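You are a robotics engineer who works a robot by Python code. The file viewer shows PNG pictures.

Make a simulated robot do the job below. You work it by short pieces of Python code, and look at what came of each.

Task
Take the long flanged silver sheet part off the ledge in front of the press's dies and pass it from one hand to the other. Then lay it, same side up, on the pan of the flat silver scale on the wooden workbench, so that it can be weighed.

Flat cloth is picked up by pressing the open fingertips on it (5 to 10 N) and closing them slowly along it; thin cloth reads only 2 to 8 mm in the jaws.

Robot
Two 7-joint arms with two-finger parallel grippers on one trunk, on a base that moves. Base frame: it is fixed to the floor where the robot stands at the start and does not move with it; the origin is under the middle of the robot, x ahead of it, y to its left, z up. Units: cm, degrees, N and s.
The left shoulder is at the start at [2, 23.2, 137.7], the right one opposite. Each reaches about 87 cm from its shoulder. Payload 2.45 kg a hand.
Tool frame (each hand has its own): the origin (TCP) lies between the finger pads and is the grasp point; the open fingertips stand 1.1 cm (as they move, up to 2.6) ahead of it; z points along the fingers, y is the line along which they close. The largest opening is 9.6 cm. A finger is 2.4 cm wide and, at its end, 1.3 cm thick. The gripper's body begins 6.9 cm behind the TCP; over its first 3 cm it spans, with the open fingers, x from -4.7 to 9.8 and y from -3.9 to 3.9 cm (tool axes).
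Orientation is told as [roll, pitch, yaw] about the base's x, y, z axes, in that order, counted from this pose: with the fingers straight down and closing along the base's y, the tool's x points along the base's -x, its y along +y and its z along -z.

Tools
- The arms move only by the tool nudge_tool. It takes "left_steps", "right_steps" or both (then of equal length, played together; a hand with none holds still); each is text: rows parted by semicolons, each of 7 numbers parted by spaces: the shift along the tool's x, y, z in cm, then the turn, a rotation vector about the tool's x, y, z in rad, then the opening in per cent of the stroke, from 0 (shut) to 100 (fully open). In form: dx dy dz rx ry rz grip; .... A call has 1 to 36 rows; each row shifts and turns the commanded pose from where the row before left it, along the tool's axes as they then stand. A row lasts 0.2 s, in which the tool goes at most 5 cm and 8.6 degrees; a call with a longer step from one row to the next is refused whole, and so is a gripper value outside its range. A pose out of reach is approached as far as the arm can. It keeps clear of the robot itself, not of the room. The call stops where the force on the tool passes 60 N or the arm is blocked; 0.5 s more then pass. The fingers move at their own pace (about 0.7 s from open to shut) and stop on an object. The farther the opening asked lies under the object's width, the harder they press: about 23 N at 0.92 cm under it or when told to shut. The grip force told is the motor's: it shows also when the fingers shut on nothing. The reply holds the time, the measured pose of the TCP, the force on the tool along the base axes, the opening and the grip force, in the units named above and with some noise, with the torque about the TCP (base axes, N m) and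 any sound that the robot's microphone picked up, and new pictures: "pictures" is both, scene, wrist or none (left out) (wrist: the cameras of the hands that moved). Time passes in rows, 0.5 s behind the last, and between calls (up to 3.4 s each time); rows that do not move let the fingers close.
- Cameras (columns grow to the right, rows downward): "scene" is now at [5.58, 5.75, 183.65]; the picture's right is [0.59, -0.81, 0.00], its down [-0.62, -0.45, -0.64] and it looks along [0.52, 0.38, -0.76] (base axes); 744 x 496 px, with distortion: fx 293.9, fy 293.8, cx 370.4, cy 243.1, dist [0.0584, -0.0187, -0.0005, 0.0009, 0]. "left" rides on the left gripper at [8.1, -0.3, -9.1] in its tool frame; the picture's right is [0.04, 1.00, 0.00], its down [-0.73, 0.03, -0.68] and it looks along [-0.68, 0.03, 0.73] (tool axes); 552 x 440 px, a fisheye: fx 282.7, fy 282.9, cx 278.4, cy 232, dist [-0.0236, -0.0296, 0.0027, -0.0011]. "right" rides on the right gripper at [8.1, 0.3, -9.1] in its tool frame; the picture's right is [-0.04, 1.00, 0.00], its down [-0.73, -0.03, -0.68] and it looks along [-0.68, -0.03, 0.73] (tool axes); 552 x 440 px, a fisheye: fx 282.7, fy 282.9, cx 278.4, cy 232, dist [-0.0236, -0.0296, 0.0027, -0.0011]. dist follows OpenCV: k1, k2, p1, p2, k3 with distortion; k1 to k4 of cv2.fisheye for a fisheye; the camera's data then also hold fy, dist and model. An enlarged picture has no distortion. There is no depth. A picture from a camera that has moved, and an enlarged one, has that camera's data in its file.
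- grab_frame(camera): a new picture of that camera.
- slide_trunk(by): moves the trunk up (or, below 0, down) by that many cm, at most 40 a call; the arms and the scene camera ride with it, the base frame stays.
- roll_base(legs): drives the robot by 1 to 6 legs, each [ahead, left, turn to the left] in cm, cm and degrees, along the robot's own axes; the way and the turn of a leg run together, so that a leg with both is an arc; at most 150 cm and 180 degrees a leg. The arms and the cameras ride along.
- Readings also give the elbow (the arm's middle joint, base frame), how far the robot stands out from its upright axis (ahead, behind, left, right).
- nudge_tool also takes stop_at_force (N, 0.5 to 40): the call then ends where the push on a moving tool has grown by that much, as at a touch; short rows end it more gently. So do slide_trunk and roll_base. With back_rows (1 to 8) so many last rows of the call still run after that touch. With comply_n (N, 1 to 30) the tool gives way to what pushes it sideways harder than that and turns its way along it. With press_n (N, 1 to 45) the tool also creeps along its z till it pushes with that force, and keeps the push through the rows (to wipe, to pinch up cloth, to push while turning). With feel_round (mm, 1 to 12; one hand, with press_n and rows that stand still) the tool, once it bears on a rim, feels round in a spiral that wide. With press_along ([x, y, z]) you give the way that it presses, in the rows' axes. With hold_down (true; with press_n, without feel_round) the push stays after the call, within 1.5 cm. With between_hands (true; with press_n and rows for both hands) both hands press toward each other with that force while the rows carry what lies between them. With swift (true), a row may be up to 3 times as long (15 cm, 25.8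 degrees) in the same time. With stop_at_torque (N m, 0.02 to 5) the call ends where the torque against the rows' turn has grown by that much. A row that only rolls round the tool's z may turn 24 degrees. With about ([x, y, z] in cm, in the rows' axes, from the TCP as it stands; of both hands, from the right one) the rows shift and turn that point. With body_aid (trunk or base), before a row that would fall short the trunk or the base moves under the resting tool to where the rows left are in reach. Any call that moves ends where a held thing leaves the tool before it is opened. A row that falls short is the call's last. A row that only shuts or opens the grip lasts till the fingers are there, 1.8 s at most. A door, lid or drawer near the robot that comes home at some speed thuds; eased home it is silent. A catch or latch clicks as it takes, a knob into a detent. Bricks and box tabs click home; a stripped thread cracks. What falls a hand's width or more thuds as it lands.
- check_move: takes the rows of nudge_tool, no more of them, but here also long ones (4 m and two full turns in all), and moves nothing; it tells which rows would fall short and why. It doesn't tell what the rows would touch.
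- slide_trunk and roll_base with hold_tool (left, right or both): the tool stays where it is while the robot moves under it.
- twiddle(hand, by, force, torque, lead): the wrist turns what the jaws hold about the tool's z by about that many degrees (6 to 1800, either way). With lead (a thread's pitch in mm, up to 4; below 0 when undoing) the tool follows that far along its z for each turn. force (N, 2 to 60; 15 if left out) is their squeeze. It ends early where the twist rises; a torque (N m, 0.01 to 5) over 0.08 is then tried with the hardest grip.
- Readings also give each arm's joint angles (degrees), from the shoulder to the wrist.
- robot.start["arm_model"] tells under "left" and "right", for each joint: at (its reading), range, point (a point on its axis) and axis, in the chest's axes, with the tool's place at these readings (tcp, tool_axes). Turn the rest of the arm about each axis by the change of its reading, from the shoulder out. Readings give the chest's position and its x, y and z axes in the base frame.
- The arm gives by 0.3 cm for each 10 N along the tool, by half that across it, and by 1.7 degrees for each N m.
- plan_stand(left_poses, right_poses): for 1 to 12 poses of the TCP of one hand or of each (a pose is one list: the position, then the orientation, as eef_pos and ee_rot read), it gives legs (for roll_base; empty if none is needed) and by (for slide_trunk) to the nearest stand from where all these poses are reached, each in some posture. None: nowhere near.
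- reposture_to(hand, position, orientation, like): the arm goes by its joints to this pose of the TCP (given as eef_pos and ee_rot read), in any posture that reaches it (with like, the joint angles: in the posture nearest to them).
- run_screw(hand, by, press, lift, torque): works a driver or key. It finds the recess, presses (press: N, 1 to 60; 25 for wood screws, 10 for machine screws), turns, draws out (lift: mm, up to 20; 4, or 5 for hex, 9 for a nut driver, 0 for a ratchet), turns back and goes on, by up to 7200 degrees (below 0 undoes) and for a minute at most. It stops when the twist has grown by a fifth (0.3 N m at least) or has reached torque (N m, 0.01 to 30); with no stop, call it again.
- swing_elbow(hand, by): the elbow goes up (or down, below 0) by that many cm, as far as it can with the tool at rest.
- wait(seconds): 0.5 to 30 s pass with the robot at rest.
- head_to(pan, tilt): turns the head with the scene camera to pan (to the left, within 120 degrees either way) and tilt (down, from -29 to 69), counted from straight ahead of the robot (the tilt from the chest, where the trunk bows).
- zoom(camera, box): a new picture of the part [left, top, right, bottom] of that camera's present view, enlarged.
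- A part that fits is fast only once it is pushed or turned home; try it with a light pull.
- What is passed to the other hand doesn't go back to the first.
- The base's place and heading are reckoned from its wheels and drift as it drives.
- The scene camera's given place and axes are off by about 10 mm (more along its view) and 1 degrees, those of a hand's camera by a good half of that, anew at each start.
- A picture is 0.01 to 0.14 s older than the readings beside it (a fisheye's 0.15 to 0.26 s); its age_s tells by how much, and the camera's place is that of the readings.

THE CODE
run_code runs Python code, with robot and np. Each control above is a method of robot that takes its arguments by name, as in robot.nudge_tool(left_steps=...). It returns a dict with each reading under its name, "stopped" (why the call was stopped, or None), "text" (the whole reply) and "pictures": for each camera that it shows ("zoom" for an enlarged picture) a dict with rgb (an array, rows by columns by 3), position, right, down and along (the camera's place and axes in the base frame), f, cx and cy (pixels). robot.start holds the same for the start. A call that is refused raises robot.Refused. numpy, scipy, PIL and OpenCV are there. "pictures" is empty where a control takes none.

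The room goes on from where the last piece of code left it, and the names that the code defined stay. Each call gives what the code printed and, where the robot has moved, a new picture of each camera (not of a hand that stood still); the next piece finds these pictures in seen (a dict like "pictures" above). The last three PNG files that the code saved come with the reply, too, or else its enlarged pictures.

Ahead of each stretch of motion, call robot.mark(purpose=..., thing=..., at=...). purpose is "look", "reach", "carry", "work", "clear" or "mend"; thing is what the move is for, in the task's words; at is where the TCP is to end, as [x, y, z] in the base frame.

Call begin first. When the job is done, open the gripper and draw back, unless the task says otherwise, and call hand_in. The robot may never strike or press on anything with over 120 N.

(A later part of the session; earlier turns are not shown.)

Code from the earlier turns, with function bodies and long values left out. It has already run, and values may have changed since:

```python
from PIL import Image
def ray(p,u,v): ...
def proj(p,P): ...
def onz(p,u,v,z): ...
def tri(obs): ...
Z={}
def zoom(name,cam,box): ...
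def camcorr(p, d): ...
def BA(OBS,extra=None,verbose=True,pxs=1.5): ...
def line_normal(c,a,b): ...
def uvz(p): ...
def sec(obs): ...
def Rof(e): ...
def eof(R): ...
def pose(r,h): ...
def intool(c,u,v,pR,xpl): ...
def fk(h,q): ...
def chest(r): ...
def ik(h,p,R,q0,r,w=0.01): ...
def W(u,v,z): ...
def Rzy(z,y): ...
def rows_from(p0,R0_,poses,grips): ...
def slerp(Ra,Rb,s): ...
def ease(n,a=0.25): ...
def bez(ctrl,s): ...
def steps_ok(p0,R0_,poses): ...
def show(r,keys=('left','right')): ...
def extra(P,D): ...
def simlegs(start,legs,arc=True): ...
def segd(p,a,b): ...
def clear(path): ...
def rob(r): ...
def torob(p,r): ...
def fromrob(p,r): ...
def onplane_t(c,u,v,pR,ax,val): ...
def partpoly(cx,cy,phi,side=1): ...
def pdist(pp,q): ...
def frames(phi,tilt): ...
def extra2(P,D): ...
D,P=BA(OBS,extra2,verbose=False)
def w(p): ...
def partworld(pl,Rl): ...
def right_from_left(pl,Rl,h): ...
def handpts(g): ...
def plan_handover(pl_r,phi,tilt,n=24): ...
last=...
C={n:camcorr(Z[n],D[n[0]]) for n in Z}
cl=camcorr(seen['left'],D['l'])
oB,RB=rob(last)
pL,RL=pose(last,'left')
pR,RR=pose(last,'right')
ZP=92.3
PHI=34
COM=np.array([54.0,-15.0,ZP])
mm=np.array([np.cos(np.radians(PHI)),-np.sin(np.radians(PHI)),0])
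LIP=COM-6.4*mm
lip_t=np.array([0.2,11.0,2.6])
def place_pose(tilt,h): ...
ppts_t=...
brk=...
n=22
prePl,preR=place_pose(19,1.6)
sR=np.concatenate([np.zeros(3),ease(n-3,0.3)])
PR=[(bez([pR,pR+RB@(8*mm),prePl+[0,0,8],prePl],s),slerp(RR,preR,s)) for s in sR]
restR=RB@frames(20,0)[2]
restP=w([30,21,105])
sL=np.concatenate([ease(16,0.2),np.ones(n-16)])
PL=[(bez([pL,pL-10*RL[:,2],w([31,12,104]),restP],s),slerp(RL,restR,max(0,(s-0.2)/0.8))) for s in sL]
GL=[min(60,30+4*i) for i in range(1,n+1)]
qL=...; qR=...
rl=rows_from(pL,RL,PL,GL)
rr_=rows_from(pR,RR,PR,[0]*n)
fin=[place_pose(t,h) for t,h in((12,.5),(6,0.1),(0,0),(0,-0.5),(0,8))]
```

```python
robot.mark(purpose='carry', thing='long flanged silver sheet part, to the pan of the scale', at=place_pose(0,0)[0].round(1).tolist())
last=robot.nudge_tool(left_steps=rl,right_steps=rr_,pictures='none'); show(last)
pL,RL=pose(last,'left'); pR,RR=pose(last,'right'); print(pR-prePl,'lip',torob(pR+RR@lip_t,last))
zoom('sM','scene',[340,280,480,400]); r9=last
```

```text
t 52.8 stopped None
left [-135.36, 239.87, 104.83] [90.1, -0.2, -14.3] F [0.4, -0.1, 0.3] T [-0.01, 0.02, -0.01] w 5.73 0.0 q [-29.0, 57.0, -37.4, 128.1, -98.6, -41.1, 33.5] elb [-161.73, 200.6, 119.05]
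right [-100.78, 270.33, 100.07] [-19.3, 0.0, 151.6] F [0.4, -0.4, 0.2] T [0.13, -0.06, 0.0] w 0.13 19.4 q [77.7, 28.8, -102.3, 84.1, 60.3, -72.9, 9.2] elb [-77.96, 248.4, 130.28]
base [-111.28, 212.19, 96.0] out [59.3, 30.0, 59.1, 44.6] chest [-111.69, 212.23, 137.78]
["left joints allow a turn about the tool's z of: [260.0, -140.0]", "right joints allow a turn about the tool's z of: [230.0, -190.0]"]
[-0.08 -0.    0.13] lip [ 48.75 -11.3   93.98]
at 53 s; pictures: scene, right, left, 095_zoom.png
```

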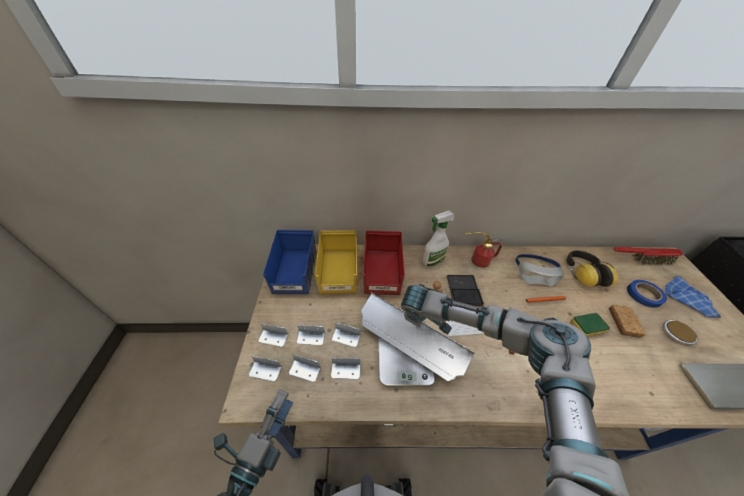

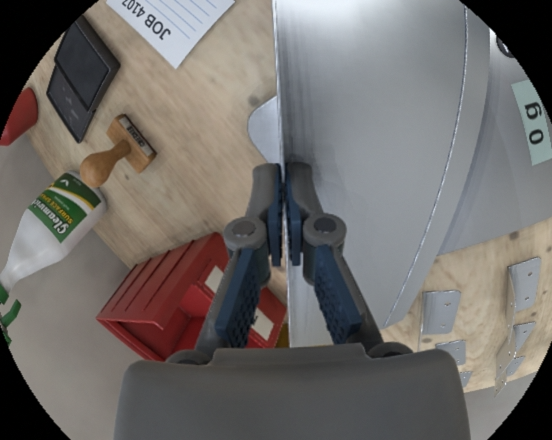

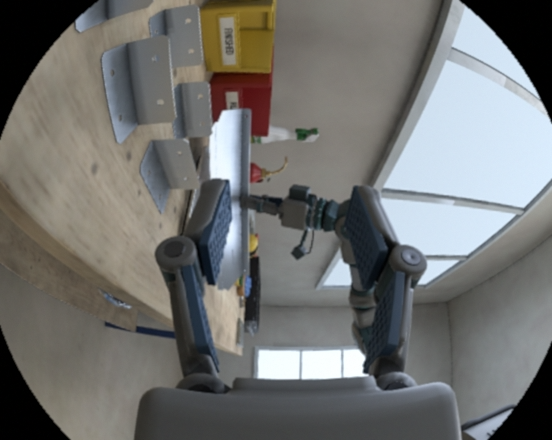

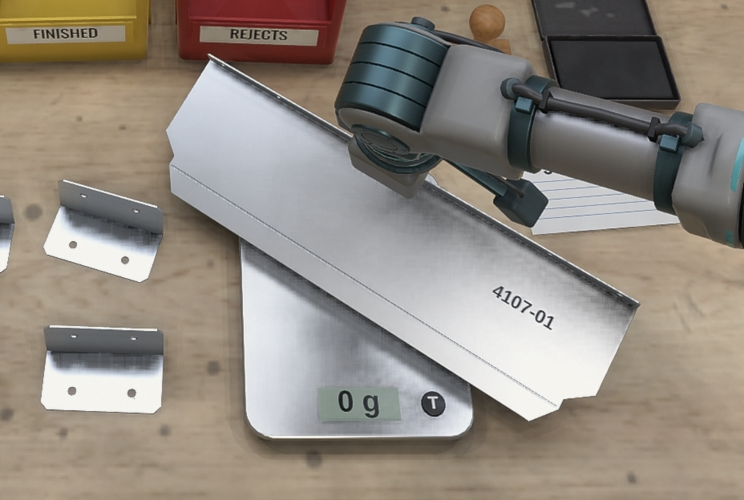

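```python
c=camcorr(Z['sM'],D['s']); print('lip corners',[torob(onz(c,*q,94.1),last) for q in [(171,193),(529,421)]],'key',torob(onz(c,433,403,92.4),last),'brk',torob(onz(c,163,236,90.5),last))
seq=[(18.3,1.4),(17.2,1.0),(15.8,0.6),(14.2,0.3),(12.5,0.1),(10.5,0),(8.5,0),(6.5,0),(4.7,0),(3.2,0),(2,0),(1.1,0),(0.5,0),(0.1,-0.03),(0,-0.1),(0,-0.18),(0,-0.26),(0,-0.34),(0,-0.42),(0,-0.5)]
PR=[place_pose(t,h) for t,h in seq]
last=robot.nudge_tool(right_steps=rows_from(pR,RR,PR,[0]*len(PR)),stop_at_force=6.5,pictures='none'); show(last,('right',))
pR,RR=pose(last,'right'); print('lip',torob(pR+RR@lip_t,last),'foot',torob(pR+RR@[0.2,0,2.5],last))
zoom('sN','scene',[340,280,480,400]); zoom('lN','left',[160,80,290,310]); r10=last
```

```text
lip corners [array([57.36,  2.  , 94.1 ]), array([ 39.81, -24.04,  94.1 ])] key [ 41.62 -17.63  92.4 ] brk [55.44  2.61 90.5 ]
t 57.4 stopped None
right [-99.84, 271.41, 94.53] [0.2, 0.0, 152.2] F [-0.4, 0.0, 0.0] T [0.09, 0.16, -0.08] w 0.13 18.8 q [70.3, 23.9, -94.9, 59.9, 80.5, -69.9, -17.5] elb [-80.91, 247.86, 126.47]
base [-111.28, 212.18, 96.0] out [63.3, 30.0, 59.1, 41.4] chest [-111.7, 212.23, 137.78]
["right joints allow a turn about the tool's z of: [190.0, -150.0]"]
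lip [ 48.45 -11.61  91.97] foot [ 57.59 -17.73  92.03]
at 57 s; pictures: scene, right, 098_zoom.png, 099_zoom.png
```

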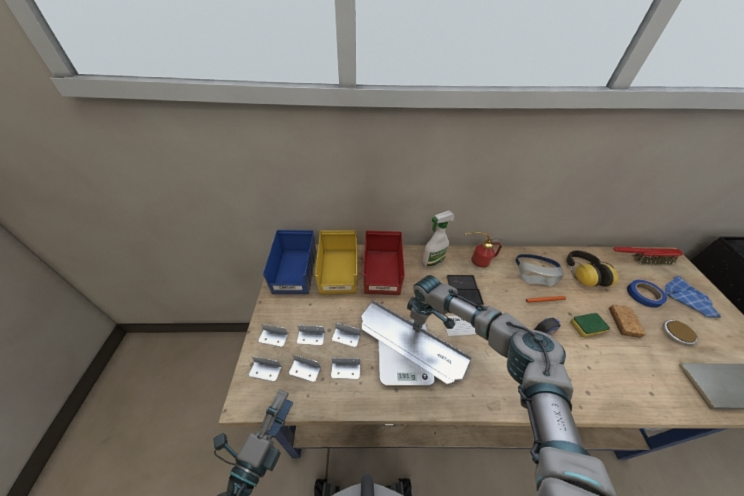

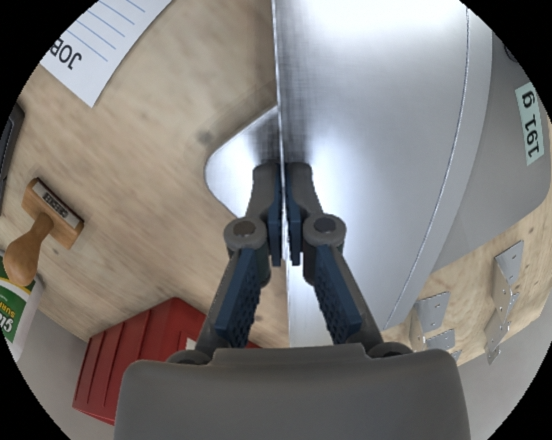

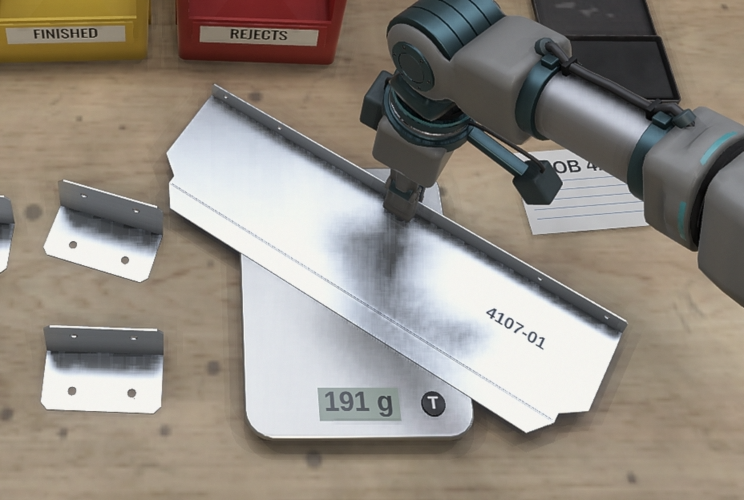

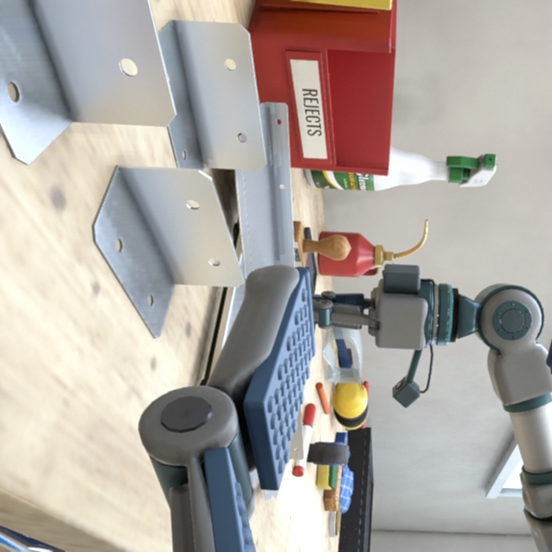

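```python
last=robot.nudge_tool(right_steps='0 0 0.07 0 0 0 0; 0 0 0.07 0 0 0 0; 0 0 0.06 0 0 0 0; 0 0 0.05 0 0 0 0; 0 0 0 0 0 0 0; 0 0 0 0 0 0 0',stop_at_force=4,pictures='none'); show(last,('right',))
pR,RR=pose(last,'right'); print('lip',torob(pR+RR@lip_t,last),'foot',torob(pR+RR@[0.2,0,2.5],last))
zoom('sO','scene',[340,280,480,400]);
```

```text
t 59.0 stopped stopped in row 6 (right hand): the force on the tool changed by as much as was asked; the commanded pose now lies on the row's line, as far along as the tool got
right [-99.94, 271.4, 94.49] [0.2, 0.1, 152.2] F [0.0, -0.4, 0.4] T [0.04, 0.08, -0.04] w 0.13 19.0 q [71.4, 23.8, -96.8, 59.8, 82.2, -69.1, -17.5] elb [-80.95, 247.99, 127.25]
base [-111.28, 212.18, 96.0] out [63.3, 30.0, 59.2, 41.4] chest [-111.72, 212.14, 137.73]
["right joints allow a turn about the tool's z of: [190.0, -150.0]", "stopped in row 6 (right hand): the force on the tool changed by as much as was asked; the commanded pose now lies on the row's line, as far along as the tool got"]
lip [ 48.45 -11.51  91.93] foot [ 57.59 -17.63  91.99]
at 59 s; pictures: scene, 102_zoom.png
```

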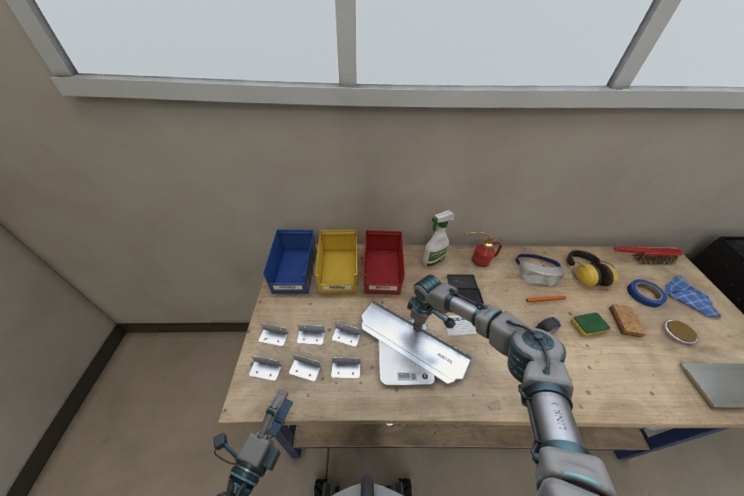

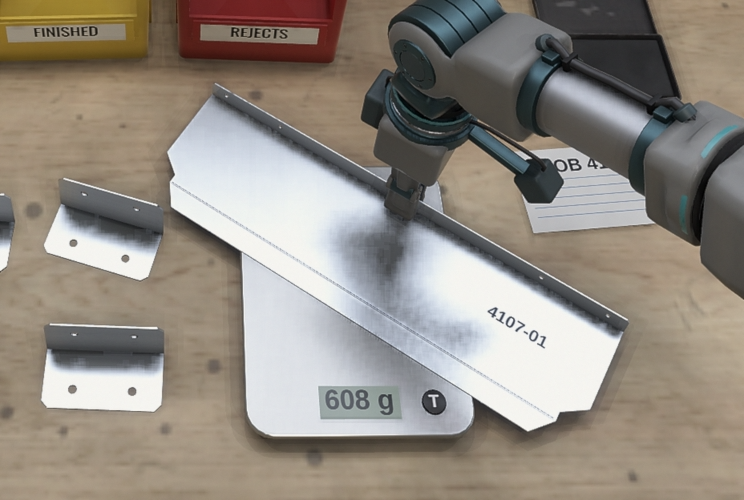

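```python
pR,RR=pose(last,'right')
endP=w([46,-27,112]); endR=RB@frames(45,0)[3]
p1=pR+np.array([0,0,0.12])
poses=[(pR+np.array([0,0,0.05]),RR),(p1,RR),(p1,RR)]; G=[10,20,26]
ss=ease(14,0.3)
for s in ss:
    poses.append((bez([p1,p1+[0,0,9],p1+[0,0,15],endP],s),slerp(RR,endR,max(0,(s-0.25)/0.75)))); G.append(26+74*np.clip((s-0.08)/0.7,0,1))
rows=rows_from(pR,RR,poses,G); print(steps_ok(pR,RR,poses))
t=robot.check_move(right_steps=rows)['text']; print(t)
if 'every row is in reach' in t:
    robot.mark(purpose='clear', thing='long flanged silver sheet part', at=endP.round(1).tolist())
    last=robot.nudge_tool(right_steps=rows,pictures='none'); show(last)
    zoom('sP','scene',[320,275,490,400]); zoom('lP','left',[160,80,290,310]);
```

```text
[2.92 1.52]
every row is in reach
t 63.9 stopped None
left [-135.34, 240.0, 104.91] [90.1, -0.1, -14.3] F [-0.7, 0.4, 0.1] T [0.0, 0.0, 0.01] w 5.73 0.1 q [-28.9, 57.0, -37.3, 128.2, -98.4, -40.9, 33.4] elb [-161.52, 200.68, 118.9]
right [-89.02, 260.59, 111.72] [0.3, -0.2, 141.2] F [0.3, 1.0, 0.4] T [-0.01, -0.04, -0.02] w 9.56 0.1 q [85.0, 56.6, -92.5, 106.7, 85.5, -84.1, 5.6] elb [-64.27, 240.87, 136.06]
base [-111.28, 212.18, 96.0] out [51.3, 30.0, 59.0, 57.2] chest [-111.55, 212.14, 137.76]
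["right joints allow a turn about the tool's z of: [160.0, -170.0]"]
at 64 s; pictures: scene, right, 106_zoom.png, 107_zoom.png
```

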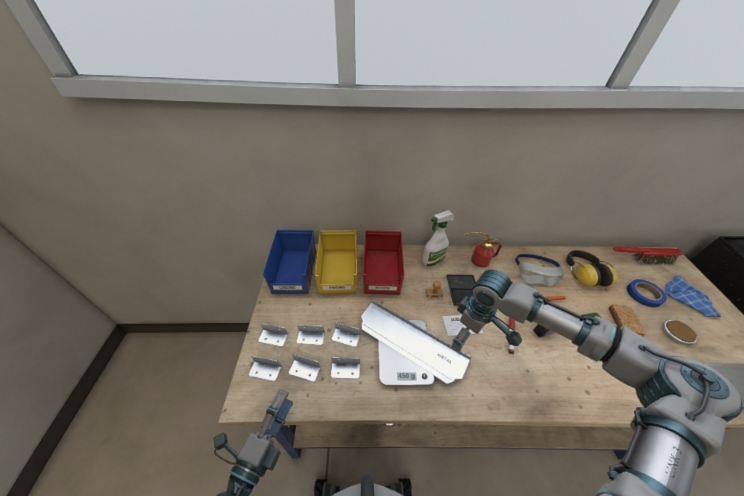

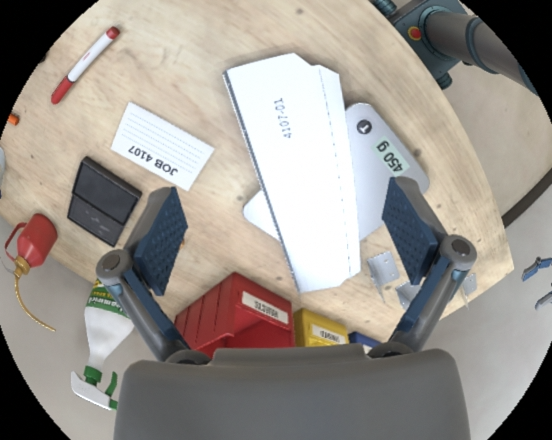

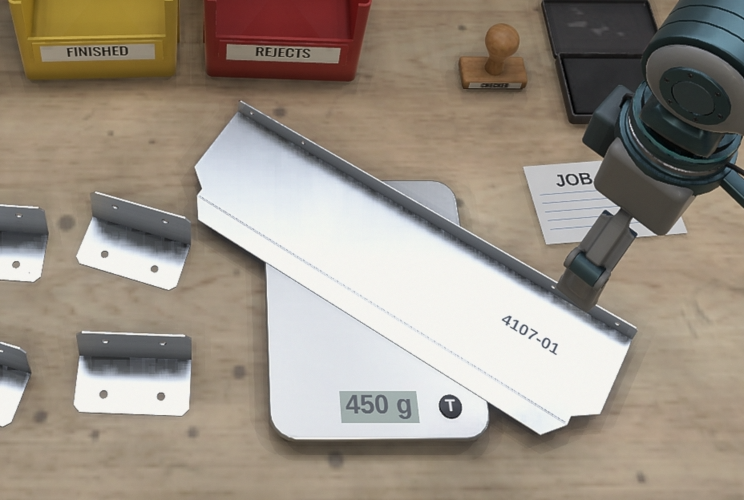

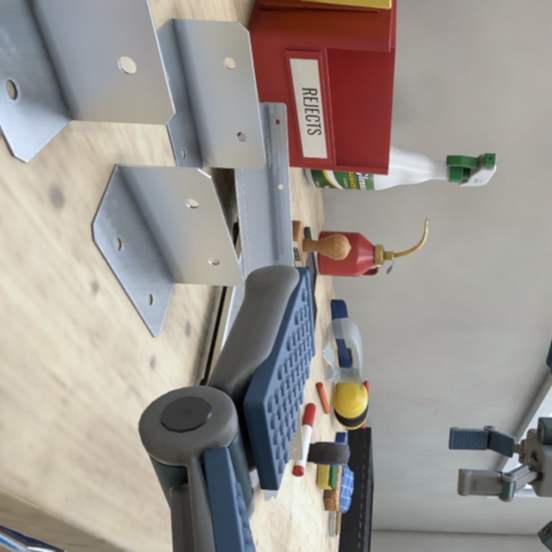

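```python
last=robot.wait(seconds=1.5)
zoom('sQ','scene',[240,220,520,410]); zoom('rQ','right',[210,40,440,310]);
```

```text
at 65 s; pictures: scene, 110_zoom.png, 111_zoom.png
```

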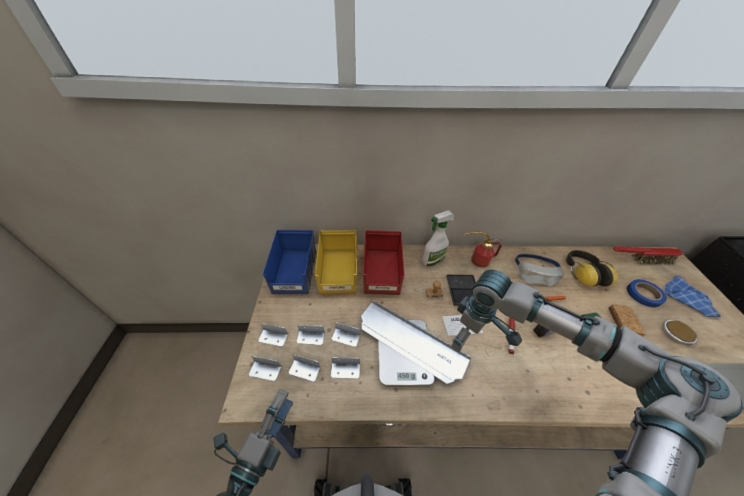

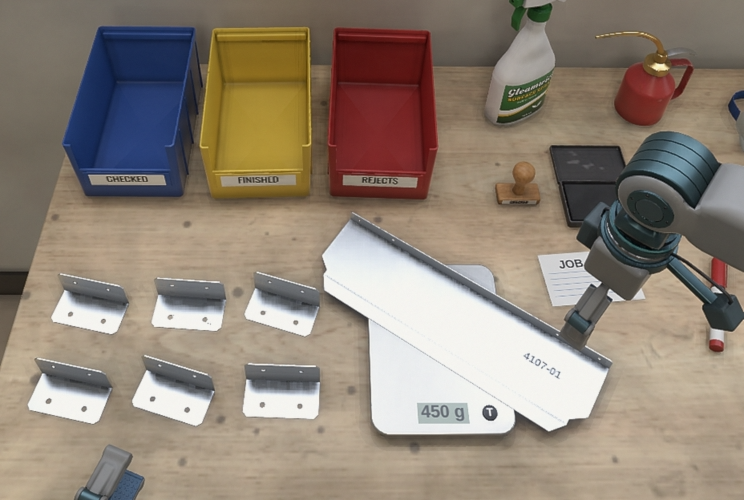

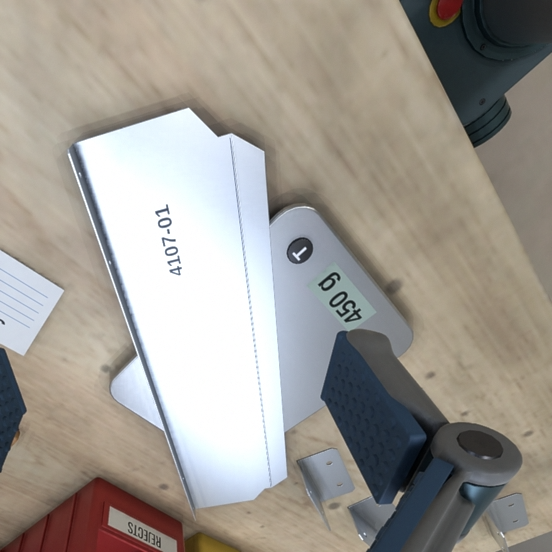

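Request:
hand_in()

```text
Handed in.
```

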